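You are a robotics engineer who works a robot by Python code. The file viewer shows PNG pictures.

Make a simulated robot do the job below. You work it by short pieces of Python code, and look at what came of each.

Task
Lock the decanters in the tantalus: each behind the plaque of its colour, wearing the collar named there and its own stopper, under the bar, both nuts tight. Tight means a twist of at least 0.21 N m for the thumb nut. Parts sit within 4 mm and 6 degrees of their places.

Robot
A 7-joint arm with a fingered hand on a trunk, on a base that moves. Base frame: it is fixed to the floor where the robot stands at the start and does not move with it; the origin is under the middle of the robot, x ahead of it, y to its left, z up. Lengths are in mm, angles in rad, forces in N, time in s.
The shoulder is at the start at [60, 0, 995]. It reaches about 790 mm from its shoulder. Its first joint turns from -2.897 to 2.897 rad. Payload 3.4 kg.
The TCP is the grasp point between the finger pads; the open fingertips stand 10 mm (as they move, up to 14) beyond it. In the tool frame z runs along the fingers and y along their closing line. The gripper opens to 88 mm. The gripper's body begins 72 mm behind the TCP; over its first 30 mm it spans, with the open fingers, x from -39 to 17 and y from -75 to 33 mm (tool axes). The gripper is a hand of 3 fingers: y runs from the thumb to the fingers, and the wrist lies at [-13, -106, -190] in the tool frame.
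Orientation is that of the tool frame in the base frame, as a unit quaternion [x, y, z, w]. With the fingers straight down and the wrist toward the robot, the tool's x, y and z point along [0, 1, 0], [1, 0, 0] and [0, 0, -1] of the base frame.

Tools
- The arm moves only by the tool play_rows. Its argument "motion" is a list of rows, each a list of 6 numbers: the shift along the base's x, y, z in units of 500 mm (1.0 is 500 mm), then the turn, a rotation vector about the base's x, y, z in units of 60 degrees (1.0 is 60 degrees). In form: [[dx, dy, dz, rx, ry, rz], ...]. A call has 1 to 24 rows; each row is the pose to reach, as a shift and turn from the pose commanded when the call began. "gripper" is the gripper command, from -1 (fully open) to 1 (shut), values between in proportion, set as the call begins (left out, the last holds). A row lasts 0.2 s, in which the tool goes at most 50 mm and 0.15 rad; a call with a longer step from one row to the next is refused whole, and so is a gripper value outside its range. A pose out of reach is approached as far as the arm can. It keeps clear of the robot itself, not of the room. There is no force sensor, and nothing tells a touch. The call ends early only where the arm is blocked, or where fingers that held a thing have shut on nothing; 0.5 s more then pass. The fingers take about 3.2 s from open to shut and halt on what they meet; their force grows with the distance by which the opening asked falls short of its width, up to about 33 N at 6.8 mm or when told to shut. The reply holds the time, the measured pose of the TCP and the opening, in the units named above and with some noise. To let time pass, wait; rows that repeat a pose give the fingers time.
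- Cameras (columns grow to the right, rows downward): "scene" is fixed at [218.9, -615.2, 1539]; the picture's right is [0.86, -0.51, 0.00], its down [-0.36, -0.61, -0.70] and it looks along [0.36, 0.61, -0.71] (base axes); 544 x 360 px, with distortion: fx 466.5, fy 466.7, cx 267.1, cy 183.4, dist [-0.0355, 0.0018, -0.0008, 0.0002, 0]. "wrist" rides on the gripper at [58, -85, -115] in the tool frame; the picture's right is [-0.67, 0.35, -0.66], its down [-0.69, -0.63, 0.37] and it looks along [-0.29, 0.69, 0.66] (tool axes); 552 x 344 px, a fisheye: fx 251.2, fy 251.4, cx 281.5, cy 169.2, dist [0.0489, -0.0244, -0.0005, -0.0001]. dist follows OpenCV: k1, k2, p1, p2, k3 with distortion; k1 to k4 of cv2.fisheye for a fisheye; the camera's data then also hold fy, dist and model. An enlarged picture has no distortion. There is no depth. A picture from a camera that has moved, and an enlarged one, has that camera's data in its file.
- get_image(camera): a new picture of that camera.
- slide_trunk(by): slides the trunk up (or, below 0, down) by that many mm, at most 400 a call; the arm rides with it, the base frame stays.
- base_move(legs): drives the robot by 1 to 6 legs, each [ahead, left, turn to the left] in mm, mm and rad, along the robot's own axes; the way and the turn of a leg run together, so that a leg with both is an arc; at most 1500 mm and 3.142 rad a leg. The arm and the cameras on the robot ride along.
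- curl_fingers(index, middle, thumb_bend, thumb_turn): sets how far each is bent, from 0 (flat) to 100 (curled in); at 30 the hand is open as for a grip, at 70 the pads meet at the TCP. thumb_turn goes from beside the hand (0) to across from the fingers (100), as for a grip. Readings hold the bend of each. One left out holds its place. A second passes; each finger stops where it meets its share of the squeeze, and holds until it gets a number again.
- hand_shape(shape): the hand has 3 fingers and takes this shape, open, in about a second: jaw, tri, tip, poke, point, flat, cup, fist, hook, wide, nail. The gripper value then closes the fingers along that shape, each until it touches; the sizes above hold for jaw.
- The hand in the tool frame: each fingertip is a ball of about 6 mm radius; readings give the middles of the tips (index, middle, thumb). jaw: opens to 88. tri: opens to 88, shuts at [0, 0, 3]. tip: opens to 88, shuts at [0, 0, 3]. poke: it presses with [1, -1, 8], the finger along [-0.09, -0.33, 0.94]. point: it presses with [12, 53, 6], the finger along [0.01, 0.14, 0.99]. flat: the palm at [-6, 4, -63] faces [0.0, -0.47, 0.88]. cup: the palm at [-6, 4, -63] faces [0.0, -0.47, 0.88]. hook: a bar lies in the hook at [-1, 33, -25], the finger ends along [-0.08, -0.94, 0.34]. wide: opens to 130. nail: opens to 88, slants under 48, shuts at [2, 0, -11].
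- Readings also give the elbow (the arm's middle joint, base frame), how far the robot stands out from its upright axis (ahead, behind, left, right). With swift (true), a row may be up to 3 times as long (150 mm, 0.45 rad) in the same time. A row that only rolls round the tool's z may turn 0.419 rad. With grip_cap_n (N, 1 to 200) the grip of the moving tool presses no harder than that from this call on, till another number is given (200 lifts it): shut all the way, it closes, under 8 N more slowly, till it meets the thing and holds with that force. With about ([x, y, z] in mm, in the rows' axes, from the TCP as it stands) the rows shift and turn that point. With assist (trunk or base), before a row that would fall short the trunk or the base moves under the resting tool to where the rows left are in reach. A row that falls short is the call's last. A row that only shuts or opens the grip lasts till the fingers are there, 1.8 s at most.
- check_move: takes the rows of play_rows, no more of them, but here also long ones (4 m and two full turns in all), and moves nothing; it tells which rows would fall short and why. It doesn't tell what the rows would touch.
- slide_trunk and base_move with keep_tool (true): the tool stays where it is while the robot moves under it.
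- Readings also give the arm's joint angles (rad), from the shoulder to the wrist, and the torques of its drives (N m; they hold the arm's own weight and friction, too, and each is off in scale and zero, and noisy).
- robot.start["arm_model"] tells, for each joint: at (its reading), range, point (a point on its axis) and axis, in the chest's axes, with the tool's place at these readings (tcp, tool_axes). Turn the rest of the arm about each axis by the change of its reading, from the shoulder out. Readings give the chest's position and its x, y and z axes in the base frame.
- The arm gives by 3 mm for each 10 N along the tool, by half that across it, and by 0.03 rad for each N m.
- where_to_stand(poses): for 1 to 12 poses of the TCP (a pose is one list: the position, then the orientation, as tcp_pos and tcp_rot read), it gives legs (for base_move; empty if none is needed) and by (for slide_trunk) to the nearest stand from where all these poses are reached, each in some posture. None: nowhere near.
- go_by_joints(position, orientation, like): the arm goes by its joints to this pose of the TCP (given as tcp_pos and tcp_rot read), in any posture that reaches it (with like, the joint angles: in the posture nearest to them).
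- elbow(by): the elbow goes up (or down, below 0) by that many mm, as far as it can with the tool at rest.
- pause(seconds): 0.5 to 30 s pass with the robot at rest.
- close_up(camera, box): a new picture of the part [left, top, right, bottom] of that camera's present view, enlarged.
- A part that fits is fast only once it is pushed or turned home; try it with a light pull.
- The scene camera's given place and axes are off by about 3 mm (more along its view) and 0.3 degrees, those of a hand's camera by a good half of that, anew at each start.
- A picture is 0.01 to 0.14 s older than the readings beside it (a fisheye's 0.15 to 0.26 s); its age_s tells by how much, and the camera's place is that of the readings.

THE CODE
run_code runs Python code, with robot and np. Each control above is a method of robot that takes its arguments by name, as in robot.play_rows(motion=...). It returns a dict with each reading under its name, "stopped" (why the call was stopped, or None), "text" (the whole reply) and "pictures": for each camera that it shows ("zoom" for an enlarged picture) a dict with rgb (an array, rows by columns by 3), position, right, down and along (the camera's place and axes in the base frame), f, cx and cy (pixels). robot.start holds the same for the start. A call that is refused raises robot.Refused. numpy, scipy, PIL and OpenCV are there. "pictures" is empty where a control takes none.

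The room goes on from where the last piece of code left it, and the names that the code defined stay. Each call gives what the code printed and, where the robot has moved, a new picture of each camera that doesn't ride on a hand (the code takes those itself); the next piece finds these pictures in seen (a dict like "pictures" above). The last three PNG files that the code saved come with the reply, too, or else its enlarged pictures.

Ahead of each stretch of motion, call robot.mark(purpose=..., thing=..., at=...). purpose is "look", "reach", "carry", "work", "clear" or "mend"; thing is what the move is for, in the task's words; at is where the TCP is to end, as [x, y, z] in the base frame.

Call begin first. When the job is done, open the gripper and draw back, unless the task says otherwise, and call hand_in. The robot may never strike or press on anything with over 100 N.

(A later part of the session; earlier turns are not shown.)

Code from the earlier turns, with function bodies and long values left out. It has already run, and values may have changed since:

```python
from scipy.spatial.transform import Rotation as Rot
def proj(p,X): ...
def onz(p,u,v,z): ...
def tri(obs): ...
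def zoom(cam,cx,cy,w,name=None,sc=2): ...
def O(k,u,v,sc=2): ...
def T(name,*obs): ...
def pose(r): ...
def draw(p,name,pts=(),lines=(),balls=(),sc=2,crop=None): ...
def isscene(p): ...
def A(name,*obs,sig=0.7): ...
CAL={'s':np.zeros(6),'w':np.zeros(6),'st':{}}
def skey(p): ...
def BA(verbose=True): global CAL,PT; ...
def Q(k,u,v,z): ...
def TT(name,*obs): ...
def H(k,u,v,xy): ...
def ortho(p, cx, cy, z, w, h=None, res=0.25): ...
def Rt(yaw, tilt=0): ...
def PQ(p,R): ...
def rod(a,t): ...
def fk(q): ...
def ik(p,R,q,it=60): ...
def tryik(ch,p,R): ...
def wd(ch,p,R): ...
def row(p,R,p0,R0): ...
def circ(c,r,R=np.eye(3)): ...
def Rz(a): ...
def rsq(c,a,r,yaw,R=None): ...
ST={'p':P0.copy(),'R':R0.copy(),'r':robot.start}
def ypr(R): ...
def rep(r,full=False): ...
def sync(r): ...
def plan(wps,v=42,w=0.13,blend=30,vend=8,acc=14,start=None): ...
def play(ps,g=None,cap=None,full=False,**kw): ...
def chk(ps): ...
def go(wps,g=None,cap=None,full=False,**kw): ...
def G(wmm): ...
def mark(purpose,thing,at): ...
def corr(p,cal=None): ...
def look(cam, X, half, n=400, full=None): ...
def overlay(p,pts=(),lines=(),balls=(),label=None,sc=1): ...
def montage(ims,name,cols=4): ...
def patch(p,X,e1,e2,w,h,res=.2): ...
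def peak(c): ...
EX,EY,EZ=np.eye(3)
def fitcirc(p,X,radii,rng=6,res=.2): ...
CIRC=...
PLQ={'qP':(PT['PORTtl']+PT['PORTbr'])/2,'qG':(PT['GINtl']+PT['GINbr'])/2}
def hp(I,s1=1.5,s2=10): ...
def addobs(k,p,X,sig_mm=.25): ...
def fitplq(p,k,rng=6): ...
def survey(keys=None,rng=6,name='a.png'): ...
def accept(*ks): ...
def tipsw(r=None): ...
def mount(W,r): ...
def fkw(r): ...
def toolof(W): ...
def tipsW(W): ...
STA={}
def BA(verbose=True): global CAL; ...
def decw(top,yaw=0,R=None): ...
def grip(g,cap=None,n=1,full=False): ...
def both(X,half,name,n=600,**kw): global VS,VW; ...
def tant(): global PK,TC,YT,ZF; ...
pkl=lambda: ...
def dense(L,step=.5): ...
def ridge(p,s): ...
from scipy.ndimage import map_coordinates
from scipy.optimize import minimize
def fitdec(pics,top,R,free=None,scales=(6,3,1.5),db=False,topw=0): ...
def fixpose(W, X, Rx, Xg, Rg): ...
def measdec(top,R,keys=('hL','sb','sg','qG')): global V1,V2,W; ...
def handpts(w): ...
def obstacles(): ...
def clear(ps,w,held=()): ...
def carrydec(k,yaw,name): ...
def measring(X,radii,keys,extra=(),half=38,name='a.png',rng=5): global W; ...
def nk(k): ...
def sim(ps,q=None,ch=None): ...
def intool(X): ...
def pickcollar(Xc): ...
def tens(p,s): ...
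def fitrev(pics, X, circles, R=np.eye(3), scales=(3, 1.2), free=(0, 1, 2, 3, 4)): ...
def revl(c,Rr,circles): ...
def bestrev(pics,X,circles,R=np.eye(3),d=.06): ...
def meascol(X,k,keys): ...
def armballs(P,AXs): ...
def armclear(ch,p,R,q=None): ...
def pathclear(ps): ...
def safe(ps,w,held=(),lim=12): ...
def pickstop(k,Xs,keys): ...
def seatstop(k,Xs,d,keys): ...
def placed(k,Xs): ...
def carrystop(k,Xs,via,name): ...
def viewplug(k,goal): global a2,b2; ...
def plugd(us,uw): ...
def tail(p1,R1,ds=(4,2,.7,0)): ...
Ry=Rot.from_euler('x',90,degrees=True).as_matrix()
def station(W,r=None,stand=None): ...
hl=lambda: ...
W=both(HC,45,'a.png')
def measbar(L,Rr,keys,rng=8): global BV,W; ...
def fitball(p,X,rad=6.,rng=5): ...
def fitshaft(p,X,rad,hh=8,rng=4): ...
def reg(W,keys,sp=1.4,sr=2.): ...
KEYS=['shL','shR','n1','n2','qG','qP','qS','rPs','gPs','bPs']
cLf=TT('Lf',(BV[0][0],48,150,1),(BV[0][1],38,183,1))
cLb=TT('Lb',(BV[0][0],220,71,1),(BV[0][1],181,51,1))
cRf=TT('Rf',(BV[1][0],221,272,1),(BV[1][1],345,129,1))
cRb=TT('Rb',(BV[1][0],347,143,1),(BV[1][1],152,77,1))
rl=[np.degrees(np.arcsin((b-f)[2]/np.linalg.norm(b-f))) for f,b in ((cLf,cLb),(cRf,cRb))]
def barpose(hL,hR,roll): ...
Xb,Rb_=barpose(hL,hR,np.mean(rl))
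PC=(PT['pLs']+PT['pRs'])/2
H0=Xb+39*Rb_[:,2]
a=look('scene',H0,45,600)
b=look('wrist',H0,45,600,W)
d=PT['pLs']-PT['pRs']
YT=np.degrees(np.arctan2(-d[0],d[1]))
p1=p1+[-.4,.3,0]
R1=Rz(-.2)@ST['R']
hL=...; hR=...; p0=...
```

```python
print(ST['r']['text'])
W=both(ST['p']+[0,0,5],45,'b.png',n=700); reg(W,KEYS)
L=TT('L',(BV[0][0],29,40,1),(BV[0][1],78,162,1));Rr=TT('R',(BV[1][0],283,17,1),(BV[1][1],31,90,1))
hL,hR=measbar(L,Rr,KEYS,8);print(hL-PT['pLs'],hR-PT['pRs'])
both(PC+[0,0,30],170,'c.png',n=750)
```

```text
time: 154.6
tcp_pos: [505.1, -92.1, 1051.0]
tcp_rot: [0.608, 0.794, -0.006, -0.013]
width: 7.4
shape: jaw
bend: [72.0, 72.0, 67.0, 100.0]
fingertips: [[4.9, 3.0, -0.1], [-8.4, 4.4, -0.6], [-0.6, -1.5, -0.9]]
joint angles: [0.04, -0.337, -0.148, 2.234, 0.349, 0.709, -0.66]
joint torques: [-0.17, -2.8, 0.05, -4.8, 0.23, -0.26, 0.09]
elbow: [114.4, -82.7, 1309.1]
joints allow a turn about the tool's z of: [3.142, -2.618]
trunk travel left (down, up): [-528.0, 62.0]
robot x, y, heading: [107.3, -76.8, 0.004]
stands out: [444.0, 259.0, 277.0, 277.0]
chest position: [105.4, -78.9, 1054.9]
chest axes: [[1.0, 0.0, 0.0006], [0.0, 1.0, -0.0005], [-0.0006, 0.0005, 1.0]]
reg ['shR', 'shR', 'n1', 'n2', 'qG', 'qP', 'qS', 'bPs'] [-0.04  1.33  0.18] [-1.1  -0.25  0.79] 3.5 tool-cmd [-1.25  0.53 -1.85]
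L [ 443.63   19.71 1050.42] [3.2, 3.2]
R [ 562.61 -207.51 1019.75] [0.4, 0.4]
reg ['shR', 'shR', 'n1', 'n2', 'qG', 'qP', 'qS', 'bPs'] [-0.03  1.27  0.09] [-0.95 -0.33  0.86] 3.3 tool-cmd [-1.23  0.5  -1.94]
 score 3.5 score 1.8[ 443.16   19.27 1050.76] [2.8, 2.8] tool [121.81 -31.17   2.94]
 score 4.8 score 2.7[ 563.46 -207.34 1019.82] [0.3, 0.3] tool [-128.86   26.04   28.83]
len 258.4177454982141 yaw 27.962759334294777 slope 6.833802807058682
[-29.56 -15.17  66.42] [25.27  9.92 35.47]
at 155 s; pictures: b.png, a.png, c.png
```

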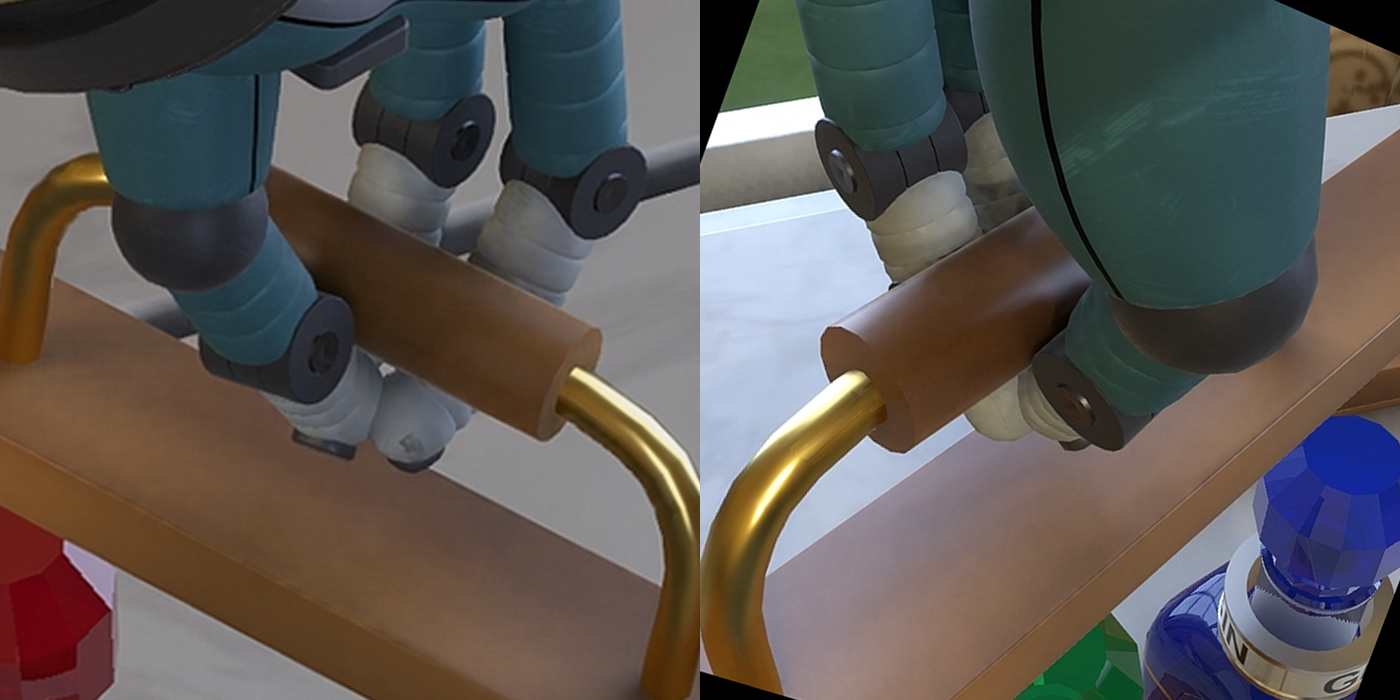

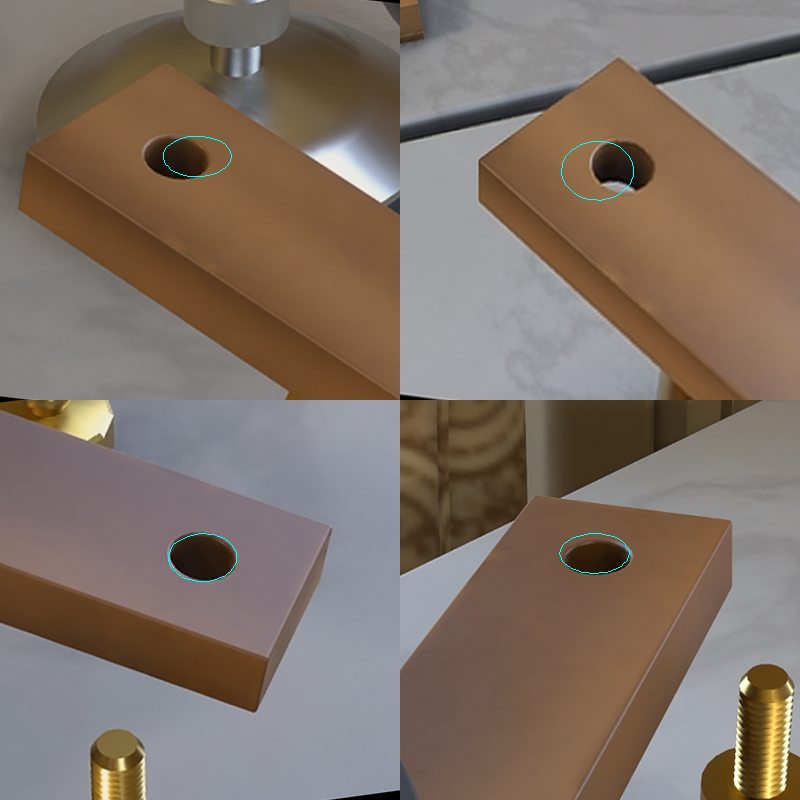

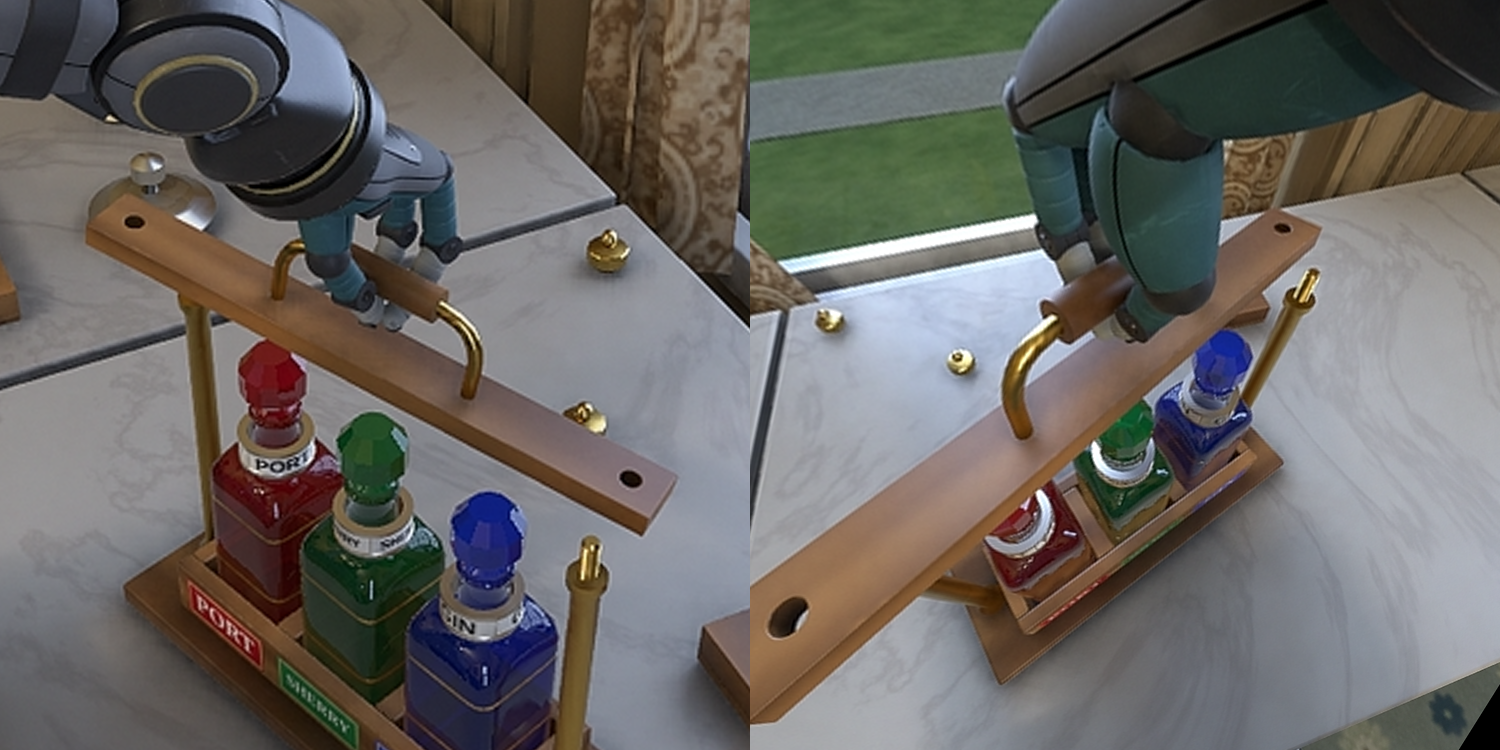

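```python
mark('mend','bar',ST['p'])
r=robot.pause(seconds=2); rep(r); print(r['fingertips'])
W=both(PC+[0,0,30],170,'c.png',n=750)
both(ST['p']+[0,0,5],45,'b.png',n=600)
```

```text
t 156.6 p [ 505.1  -92.1 1051.1] err [-1.41 -1.51 -2.  ] ypr [15.12  1.45  0.76] w 2.0 stop None q [0.04, -0.337, -0.148, 2.234, 0.347, 0.709, -0.66] chest [105.4, -78.9, 1054.9]
[[4.7, 1.5, 2.4], [-8.1, 3.3, 1.4], [-1.2, -1.0, -0.3]]
at 157 s; pictures: scene, c.png, b.png
```

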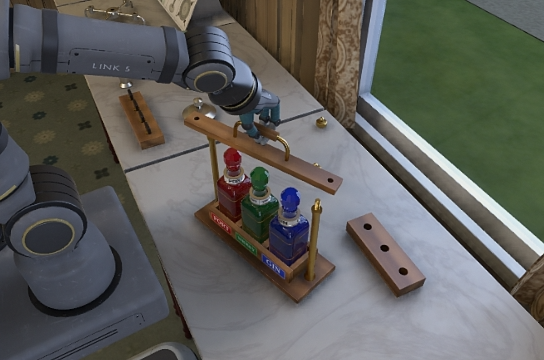

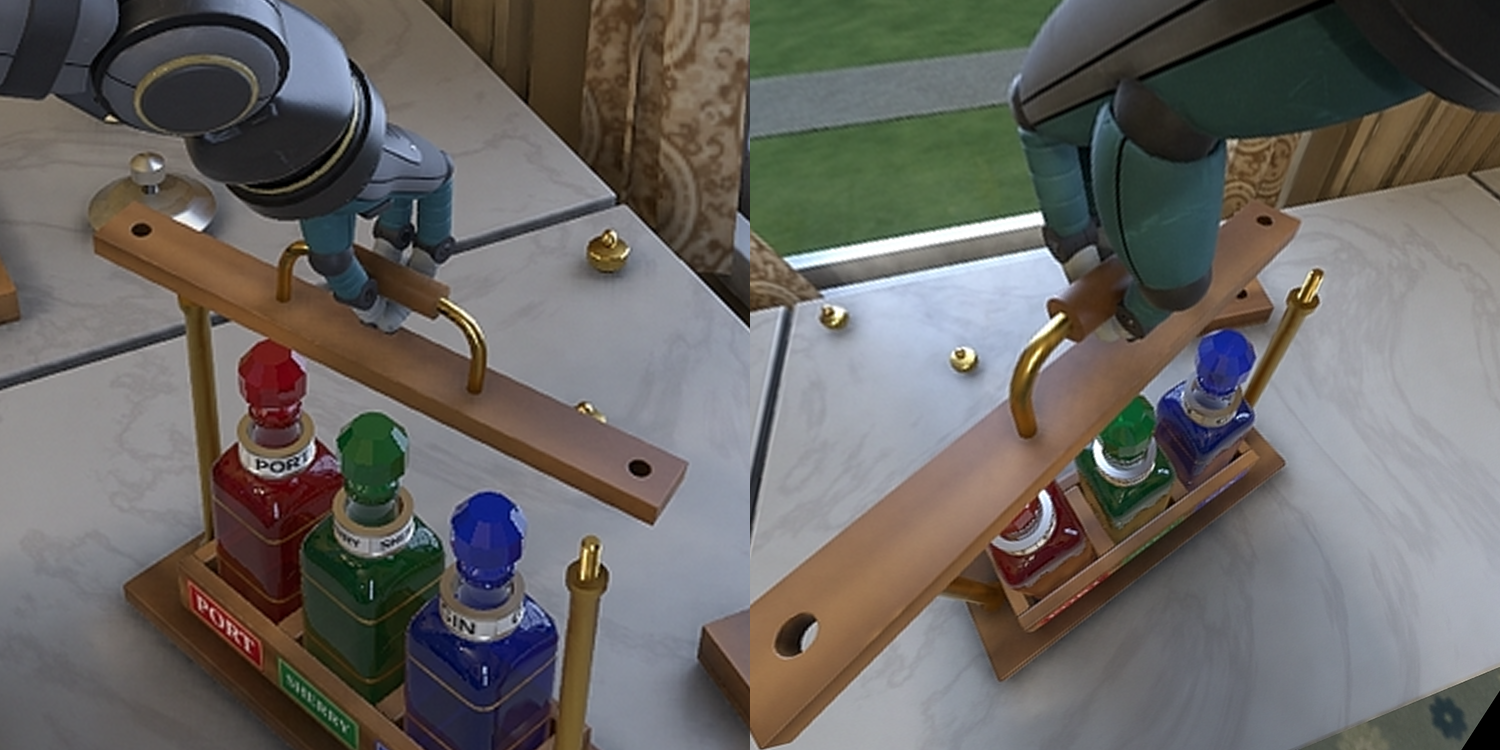

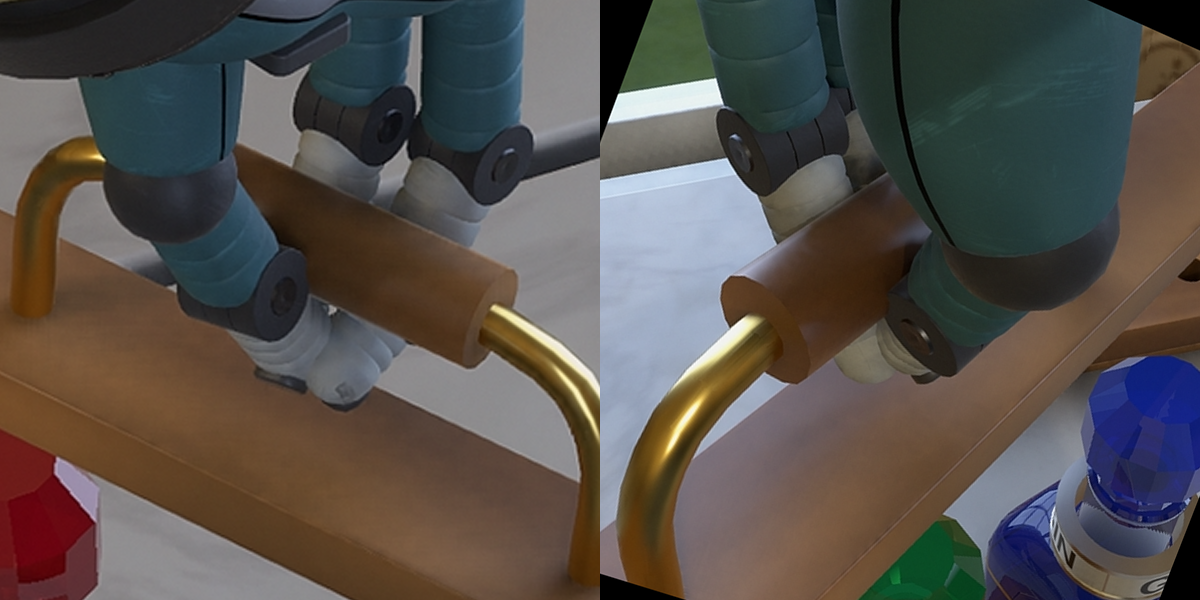

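```python
W=both(PC+[0,0,30],170,'c.png',n=750); reg(W,KEYS)
L=TT('L',(VS,141,230,1),(VW,46,635,1));Rr=TT('R',(VS,640,468,1),(VW,513,220,1))
BD=dict(h=130.,l=146.,w=15.9,t=12.,r=5.0)
def barlines(s):
    h,l,w,t=BD['h'],BD['l'],BD['w'],BD['t']
    return [circ([0,s*h,0],BD['r']),np.array([[-w,s*(l-38),0],[-w,s*(l-1),0]]),np.array([[w,s*(l-38),0],[w,s*(l-1),0]]),np.array([[-w+1,s*l,0],[w-1,s*l,0]])]
def fitbar(X,R,keys=None,scales=(5,2,.8),name='a.png'):
    global W,BV
    if keys is not None:
        W=robot.get_image(camera='wrist')['pictures']['wrist']; station(W); CAL['st'][skey(W)]=STA[skey(W)][0]; reg(W,keys)
    items=[]
    for s in (1,-1):
        c=X+R@[0,s*130,-6]
        for cam in ('scene','wrist'): items.append((look(cam,c,32,450,W if cam=='wrist' else None),barlines(s)))
    hd=lambda s:[circ([0,s*28,39],7.8,Ry)]
    items.append((look('scene',X+R@[0,-28,39],32,450),hd(-1)));items.append((look('wrist',X+R@[0,28,39],32,450,W),hd(1)))
    D=[]
    for p,Ls in items:
        P=[dense(L,.25 if len(L)>2 else .6) for L in Ls];D.append((corr(p),np.vstack(P),np.vstack([np.gradient(q,axis=0) for q in P])))
    model=lambda x:(X+x[:3],R@Rot.from_rotvec(x[3:]/[130,30,130]).as_matrix()); x=np.zeros(6)
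    for s in scales:
        maps=[tens(d[0],s) for d in D]
        def f(x):
            c,Rr=model(x);tot=0
            for (p,P,Tn),m in zip(D,maps):
                uv=proj(p,c+P@Rr.T);d=proj(p,c+(P+.1*Tn)@Rr.T)-uv;th=np.arctan2(d[:,1],d[:,0])+np.pi/2
                tot+=(map_coordinates(m[0],uv.T[::-1],order=1)*np.cos(2*th)+map_coordinates(m[1],uv.T[::-1],order=1)*np.sin(2*th)).clip(0).sum()/300
            return -tot
        o=minimize(f,x,method='BFGS',options=dict(eps=.02));x=o.x
    c,Rr=model(x); BV=[i[0] for i in items]
    montage([overlay(items[i][0],lines=[c+L@Rr.T for L in items[i][1]]+([circ(PT['pLs'],9),circ(PT['pRs'],9)] if i<4 else [])) for i in (0,4,2,1,5,3)],name,3)
    print('bar',c,'ypr',Rot.from_matrix(Rr).as_euler('ZYX',degrees=True),'score',round(-o.fun,1),'\n hole bottoms - stud',c+Rr@[0,130,-12]-PT['pLs']-[0,0,21],c+Rr@[0,-130,-12]-PT['pRs']-[0,0,21],'\n in tool',intool(c+Rr@[0,130,0]),intool(c+Rr@[0,-130,0]))
    return c,Rr
hL,hR=measbar(L,Rr,KEYS,6)
Xb,Rb_=fitbar(*barpose(hL,hR,0),KEYS)
Xb,Rb_=fitbar(Xb,Rb_,KEYS)
for k in ('pLs','pRs','rPs','gPs','bPs'):
    v=look('scene',PT[k],25,300);X,s=fitcirc(v,PT[k],CIRC[k],3);print(k,X-PT[k],round(s,1))
for k in PLQ: print(k,fitplq(look('scene',PT[k],42,300),k)[0]-PT[k])
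```

```text
reg ['shR', 'shR', 'n1', 'n2', 'qG', 'qP', 'qS', 'bPs'] [-0.21  1.29 -0.06] [-1.05 -0.25  1.15] 3.6 tool-cmd [-1.36  0.52 -1.99]
L [ 442.31   20.27 1045.54] [0.6, 0.6]
R [ 574.43 -199.82 1016.53] [1.2, 1.2]
reg ['shR', 'shR', 'n1', 'n2', 'qG', 'qP', 'qS', 'bPs'] [-0.21  1.28 -0.06] [-1.06 -0.25  1.16] 3.6 tool-cmd [-1.36  0.51 -1.99]
 score 4.2 score 4.0[ 442.63   20.45 1044.94] [0.7, 0.7] tool [122.95 -31.11   8.72]
 score 5.2 score 2.6[ 573.78 -200.91 1017.05] [1.2, 1.2] tool [-125.45   37.86   31.33]
len 258.79341854249145 yaw 30.64569492274783 slope 6.156390879967197
reg ['shR', 'shR', 'n1', 'n2', 'qG', 'qP', 'qS', 'bPs'] [-0.21  1.29 -0.06] [-1.06 -0.25  1.17] 3.6 tool-cmd [-1.36  0.52 -1.99]
bar [ 507.44  -89.44 1029.56] ypr [30.02  1.45  5.3 ] score 200.5 
 hole bottoms - stud [-30.6  -10.84  24.29] [32.94 16.4   0.25] 
 in tool [125.08 -30.12  12.09] [-125.7    35.88   30.87]
reg ['shR', 'shR', 'n1', 'n2', 'qG', 'qP', 'qS', 'bPs'] [-0.2   1.29 -0.06] [-1.07 -0.24  1.15] 3.6 tool-cmd [-1.36  0.52 -2.  ]
bar [ 507.5   -89.45 1029.54] ypr [30.05  1.34  5.3 ] score 202.5 
 hole bottoms - stud [-30.59 -10.88  24.27] [33.08 16.44  0.24] 
 in tool [125.03 -30.14  12.11] [-125.71   36.01   30.88]
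pLs [ 0.07 -0.01  0.  ] 1.4
pRs [-0.18 -0.15  0.  ] 4.8
rPs [-0.    0.07  0.  ] 2.6
gPs [-0.03 -0.07  0.  ] 3.9
bPs [-0.01 -0.01  0.  ] 4.0
qP [ 0.04 -0.17 -0.11]
qG [ 0.2  -0.19 -0.25]
qS [ 0.16 -0.29 -0.14]
at 157 s; pictures: c.png, a.png
```

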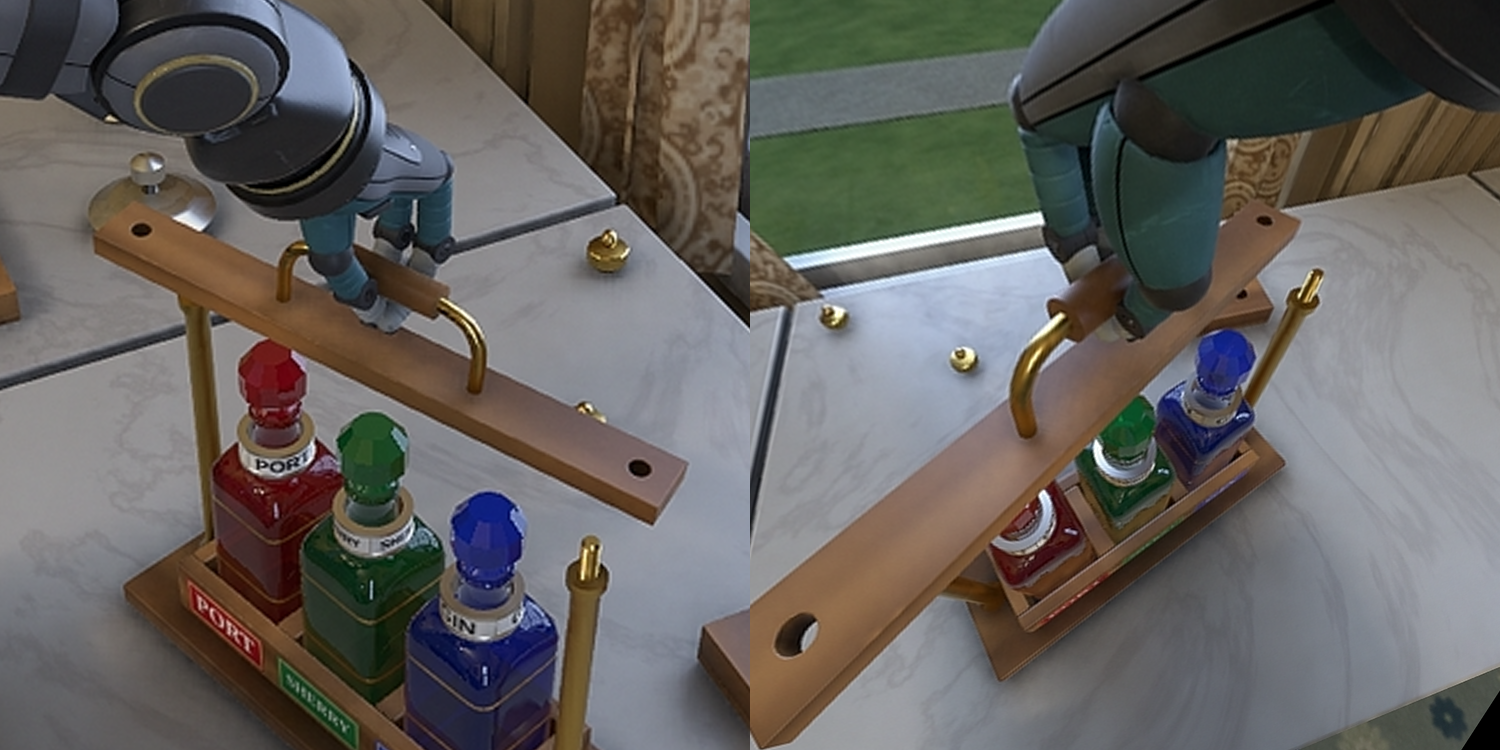

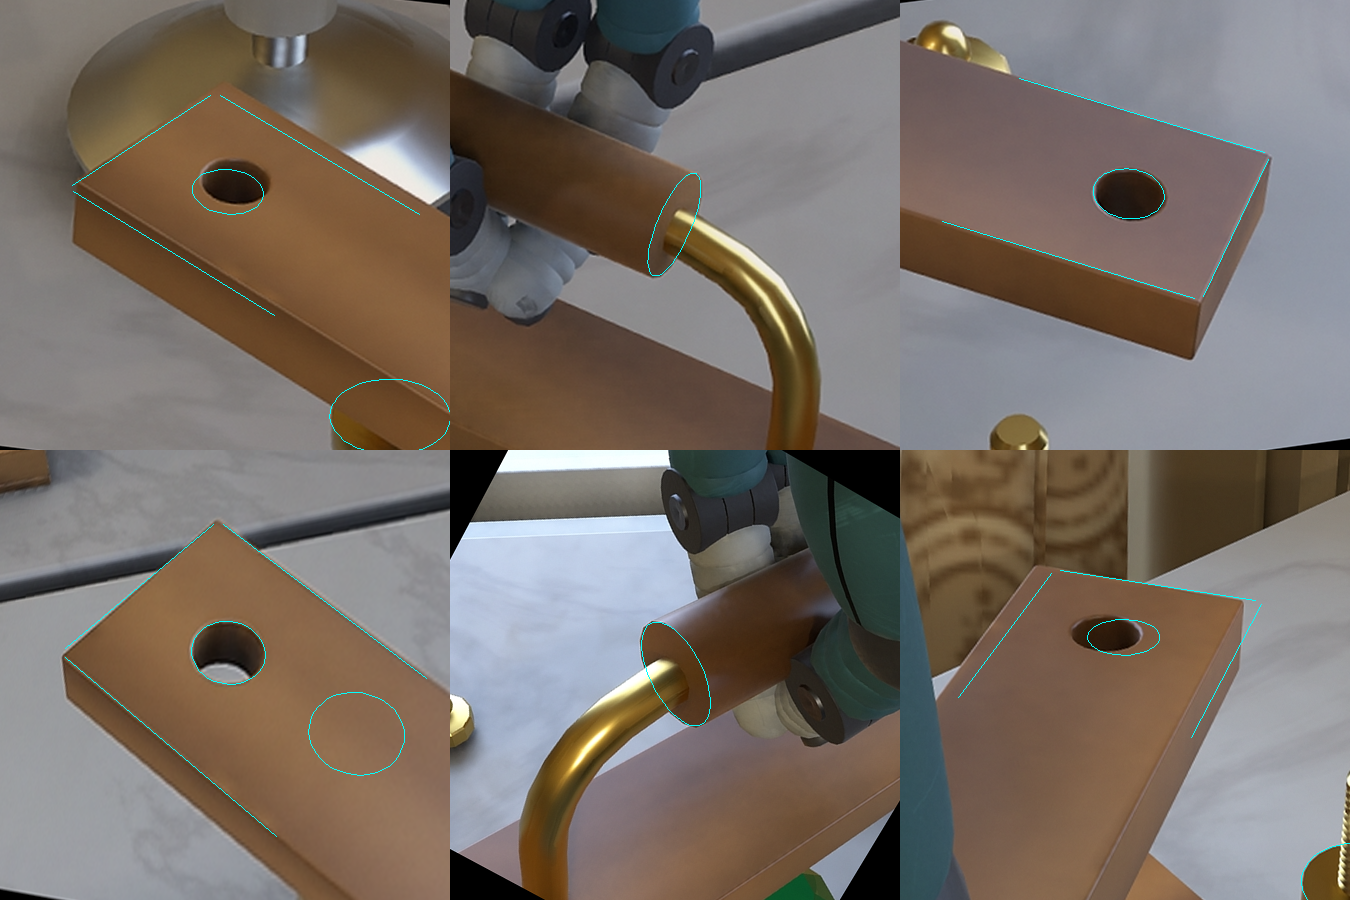

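```python
p0=ST['p']; R1=Rt(-15); p1=np.array([788,-85,813.5])
ps=plan([(p0+[0,0,50],None),([640,-88,1100],Rt(5)),([788,-85,950],R1),(p1+[0,0,22],None)],blend=[30,70,60],v=28,acc=6,vend=7)+tail(p1,R1,(17,13,9,6,3,0))
safe(ps,4,[[s*x,y-s*x*.26,40,8] for s in (-1,1) for x in (115,130,145) for y in (-10,0,10)],lim=-1)
```

```text
27 every row is in reach {'postL': (13, 0), 'postR': (10, 0), 'table': -15} arm [107. 134.]
at 157 s; pictures: scene
```

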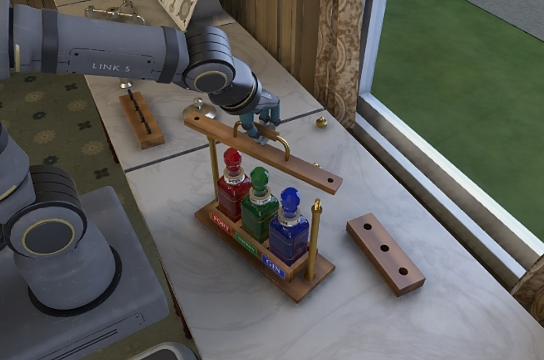

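```python
ps=plan([(p0+[0,0,50],None),([640,-88,1100],Rt(5)),([792,-85,950],R1),(p1+[4,0,52],None)],blend=[30,70,60],v=28,acc=6,vend=4)
mark('mend','bar',p1); play(ps); print(ST['r']['fingertips'])
W=both(ST['p']-[0,0,30],170,'c.png',n=750)
```

```text
t 162.1 p [791.7 -86.3 862.9] err [-0.3 -1.3 -2.6] ypr [-15.28   0.21  -0.27] w 2.1 stop None q [-0.145, 0.969, -0.225, 1.127, -0.04, 0.445, 0.37] chest [105.8, -78.7, 1053.9]
[[2.1, 5.2, 3.4], [-8.1, 3.3, 1.4], [-1.7, -0.6, -0.9]]
at 162 s; pictures: scene, c.png
```

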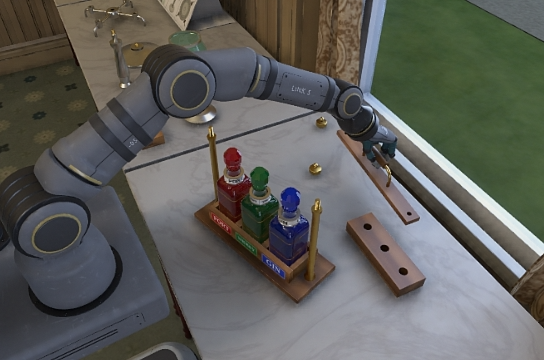

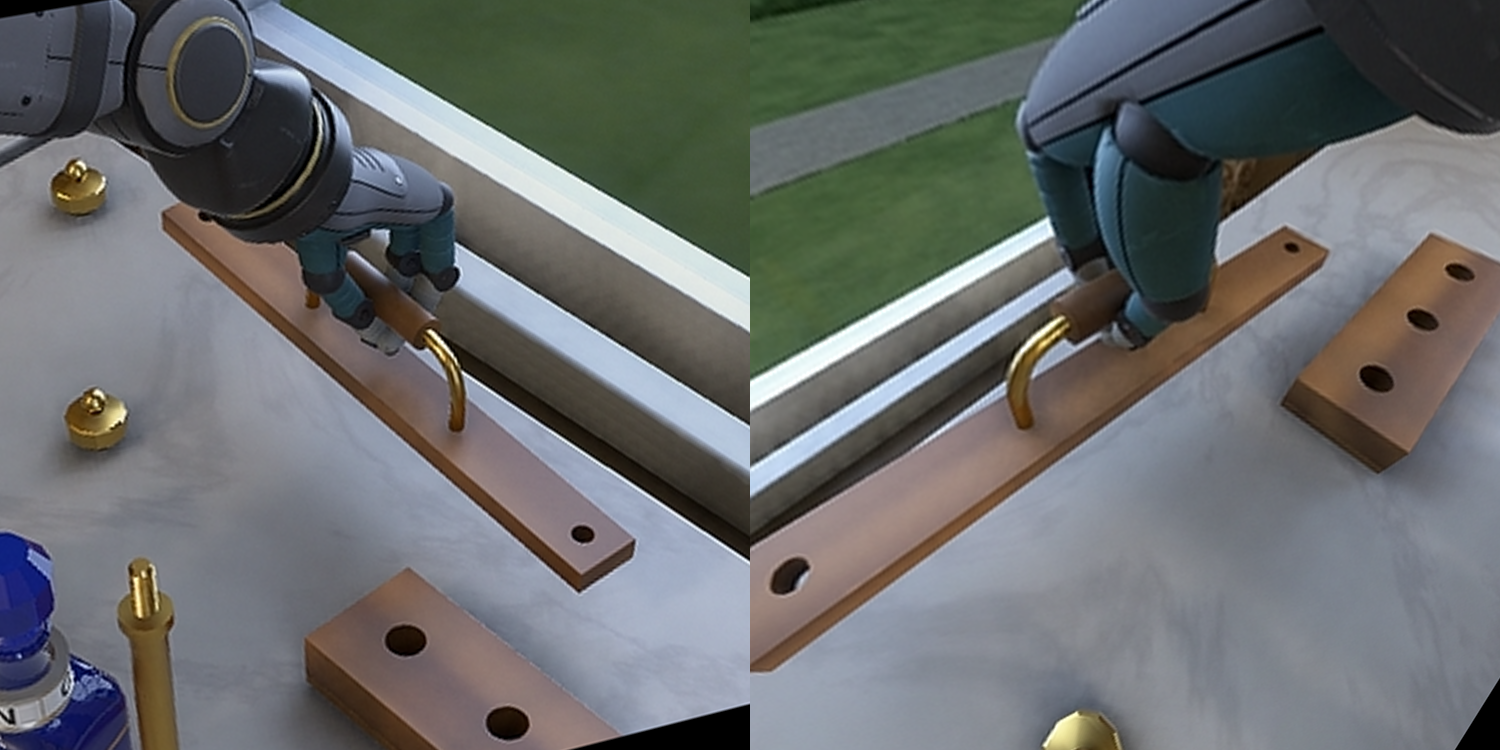

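```python
L=TT('L',(VS,208,216,1),(VW,40,575,1));Rr=TT('R',(VS,582,534,1),(VW,541,247,1)); print(intool(L),intool(Rr))
hz=TT('hend',(VS,428,334,1),(VW,470,270,1)) if False else None
p1=np.array([792,-85,814.3]);R1=ST['R']
play([(p1+[0,0,dz],R1) for dz in (46,37,28,21,15,10,6,3,1,0)])
W=both(ST['p']-[0,0,20],170,'c.png',n=750);print(ST['r']['fingertips'])
```

```text
L [813.65  40.92 848.63] [1.3, 1.3]
R [ 776.81 -216.21  834.5 ] [0.1, 0.1]
[127.8  -12.19  14.78] [-130.01   19.48   29.04]
t 164.6 p [792.7 -86.7 813. ] err [ 0.7 -1.7 -1.3] ypr [-15.28   0.21  -0.27] w 0.8 stop None q [-0.145, 1.082, -0.232, 1.1, -0.037, 0.361, 0.393] chest [105.8, -78.7, 1053.9]
[[5.6, 3.4, 3.4], [-9.7, 2.9, 2.0], [-1.9, 0.7, -1.3]]
at 165 s; pictures: scene, c.png
```

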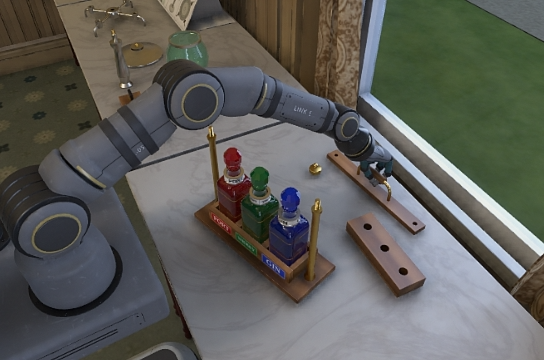

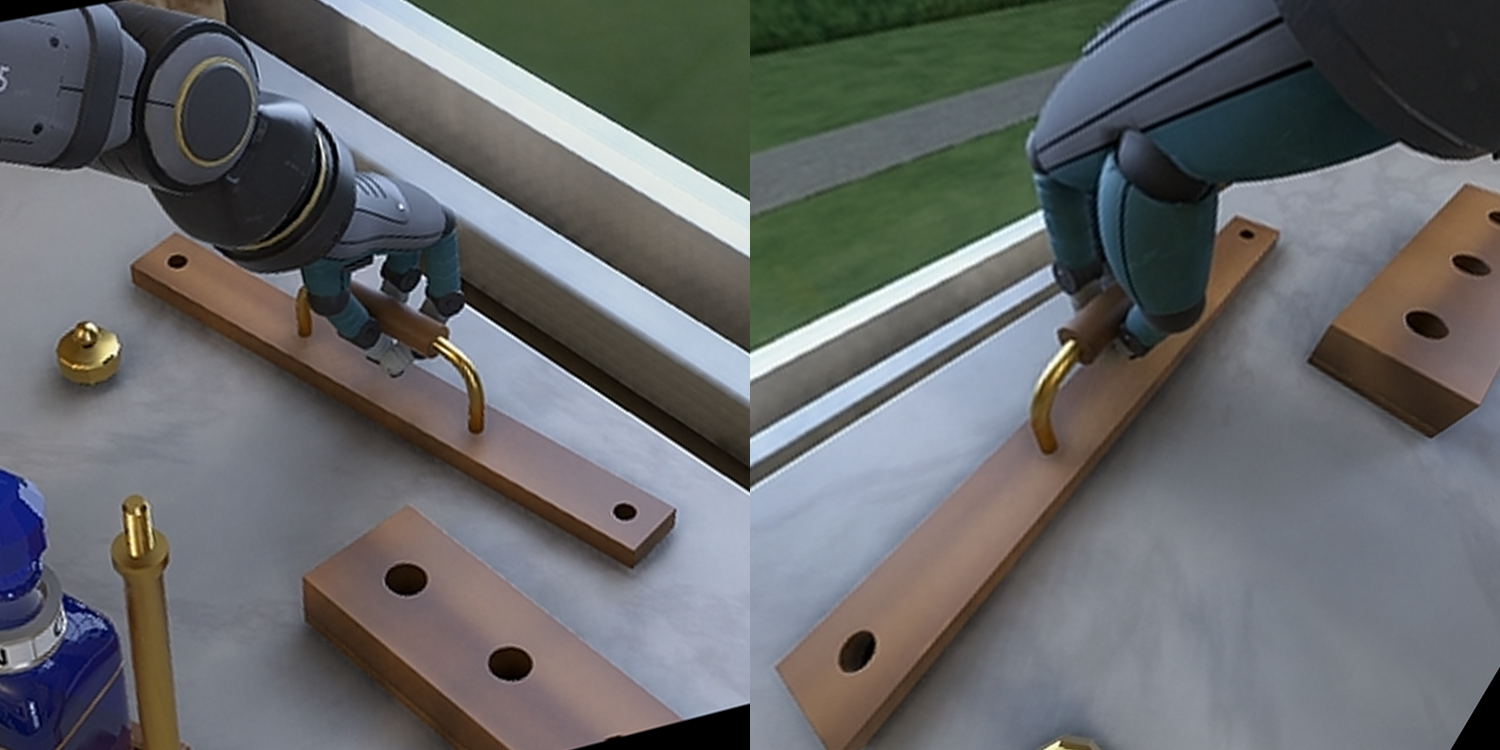

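```python
L=TT('L',(VS,177,261,1),(VW,107,651,1));Rr=TT('R',(VS,624,512,1),(VW,497,234,1))
grip(G(54))
for k,X in (('hL',L),('hR',Rr)):
    X=np.r_[X[:2],792.1];v=look('scene',X,30,400);PT[k],s=fitcirc(v,X,[5.05],10);CIRC[k]=[5.05];print(k,PT[k],s)
Xb,Rb_=fitbar(*barpose(PT['hL'],PT['hR'],0),['hL','hR','n1','n2'])
```

```text
L [788.81  40.09 791.37] [0.7, 0.7]
R [ 804.07 -219.05  791.38] [1.3, 1.3]
t 166.3 p [793.  -86.2 813.3] err [ 1.  -1.2 -1. ] ypr [-15.28   0.21  -0.27] w 51.8 stop None q [-0.147, 1.084, -0.232, 1.098, -0.037, 0.363, 0.394] chest [105.7, -78.7, 1053.9]
hL [793.01  38.72 792.1 ] 4.8485517501831055
hR [ 798.48 -220.7   792.1 ] 6.813773155212402
reg ['hL', 'hR', 'n1'] [-1.04 -0.6  -0.25] [-2.53  1.15  2.05] 3.1 tool-cmd [-0.32 -1.5  -1.4 ]
bar [795.95 -90.62 791.61] ypr [ 1.05  0.4  -0.13] score 289.8 
 hole bottoms - stud [ 320.77    4.89 -226.03] [ 260.05   -3.37 -225.44] 
 in tool [122.07 -31.01  21.11] [-127.6    41.56   21.46]
at 166 s; pictures: scene, a.png
```

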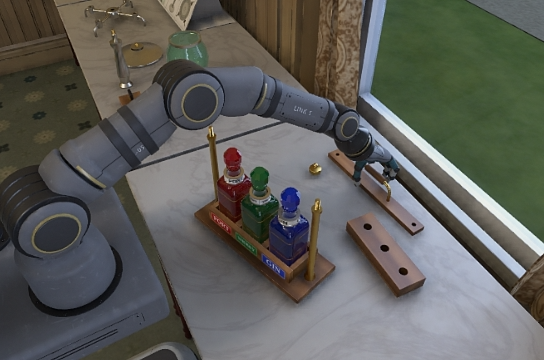

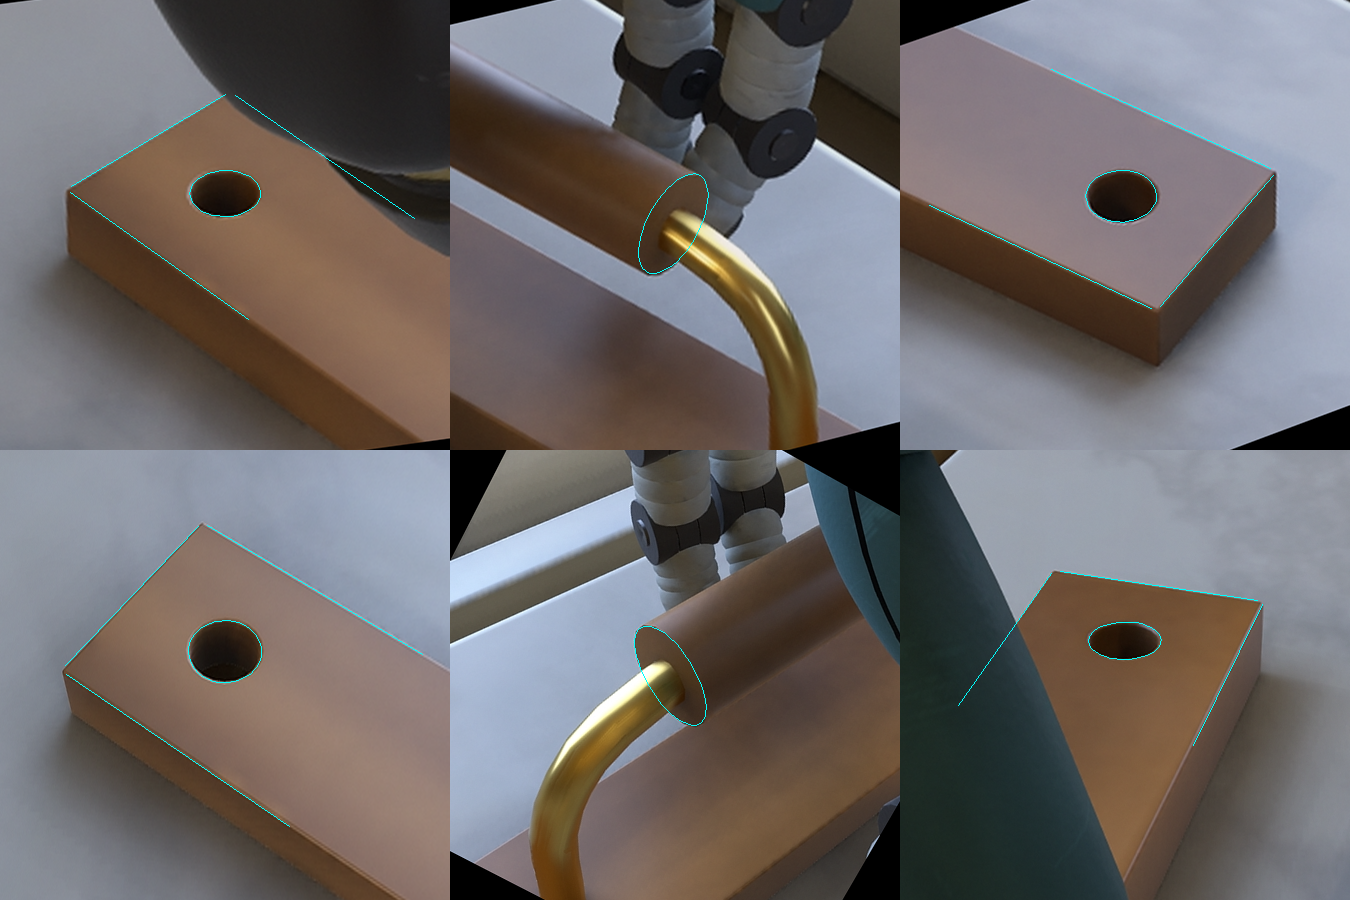

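```python
R1=Rt(1.1+.2); e=toolof(W)[0]-ST['p']
p1=np.r_[Xb[:2],791.9]-R1@[-1.3,-.7,-.8]-e*[.5,.5,1]
ps=plan([(p1+[0,0,15],R1),(p1+[0,0,2],None)],v=12,acc=8,vend=3,blend=4)+[(p1,R1)];print(chk(ps));play(ps)
W=both(p1+[0,0,25],60,'a.png',n=700);reg(W,['hL','hR','n1','n2']);print(intool(Xb),ypr(toolof(W)[1]),ST['r']['fingertips'])
```

```text
every row is in reach
t 167.9 p [795.9 -89.9 790.4] err [-0.88 -1.34 -2.1 ] ypr [ 1.13  0.08 -0.08] w 52.1 stop None q [0.101, 1.148, 0.099, 1.038, -0.079, 0.314, -0.045] chest [105.8, -78.8, 1053.9]
reg ['hL', 'hR', 'n1'] [ 0.14 -0.24  1.55] [-2.27  0.25  1.03] 2.0 tool-cmd [-0.78 -0.69 -0.69]
[-1.37 -0.08  0.21] [ 1.17 -0.   -0.11] [[4.8, 33.3, 3.4], [-9.0, 32.6, 2.7], [-0.2, -34.1, 1.5]]
at 168 s; pictures: scene, a.png
```

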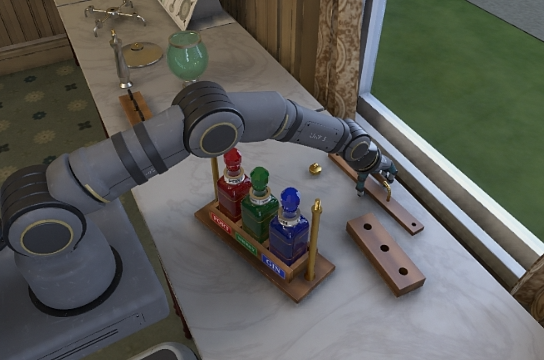

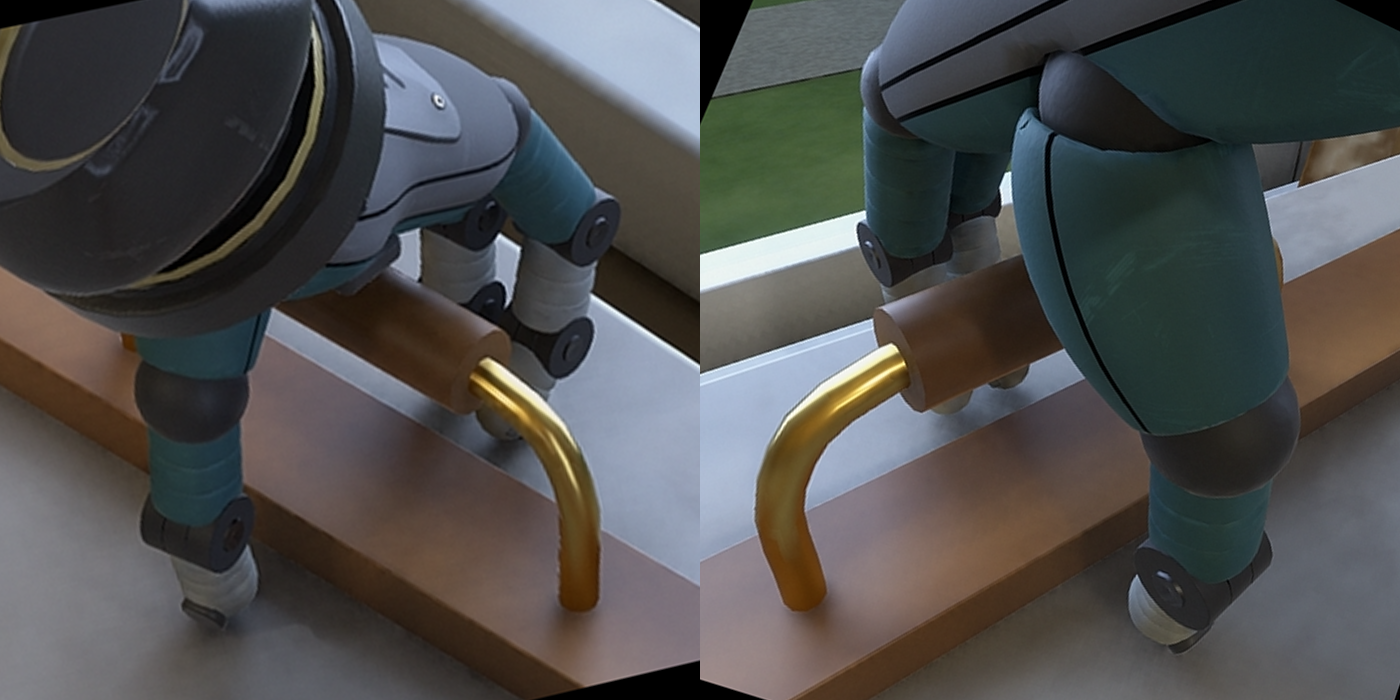

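```python
play([(ST['p']-[0,0,1.5],ST['R'])]*2,g=G(42))
r=grip(1,cap=18);print(r['fingertips'],r['joint torques'])
CIRC.pop('hL');CIRC.pop('hR')
Xb,Rb_=fitbar(Xb,Rb_,['n1','n2'])
W=both(p1+[0,0,15],50,'b.png',n=700)
```

```text
t 168.8 p [795.9 -90.7 790.3] err [-0.88 -2.14 -0.7 ] ypr [1.13 0.   0.  ] w 33.9 stop None q [0.103, 1.148, 0.099, 1.04, -0.079, 0.311, -0.045] chest [105.5, -78.9, 1053.9]
t 170.5 p [795.9 -90.6 790.5] err [-0.88 -2.04 -0.5 ] ypr [1.13 0.   0.  ] w 26.4 stop None q [0.103, 1.148, 0.099, 1.038, -0.079, 0.312, -0.045] chest [105.5, -78.8, 1053.9]
[[6.6, 20.2, 3.7], [-9.8, 20.2, 2.7], [-0.5, -19.6, 1.9]] [-0.78, -9.86, 0.16, -3.35, -0.02, -0.03, 0.07]
reg ['n1'] [-0.85  0.04  0.  ] [0.01 0.16 0.1 ] 0.2 tool-cmd [-1.4  -1.1  -1.13]
bar [795.76 -90.8  791.92] ypr [ 0.91  0.21 -0.1 ] score 260.5 
 hole bottoms - stud [ 320.93    4.73 -225.64] [ 259.6    -3.54 -225.21] 
 in tool [128.86   0.56  -1.71] [-131.14    0.18   -2.39]
at 170 s; pictures: scene, a.png, b.png
```

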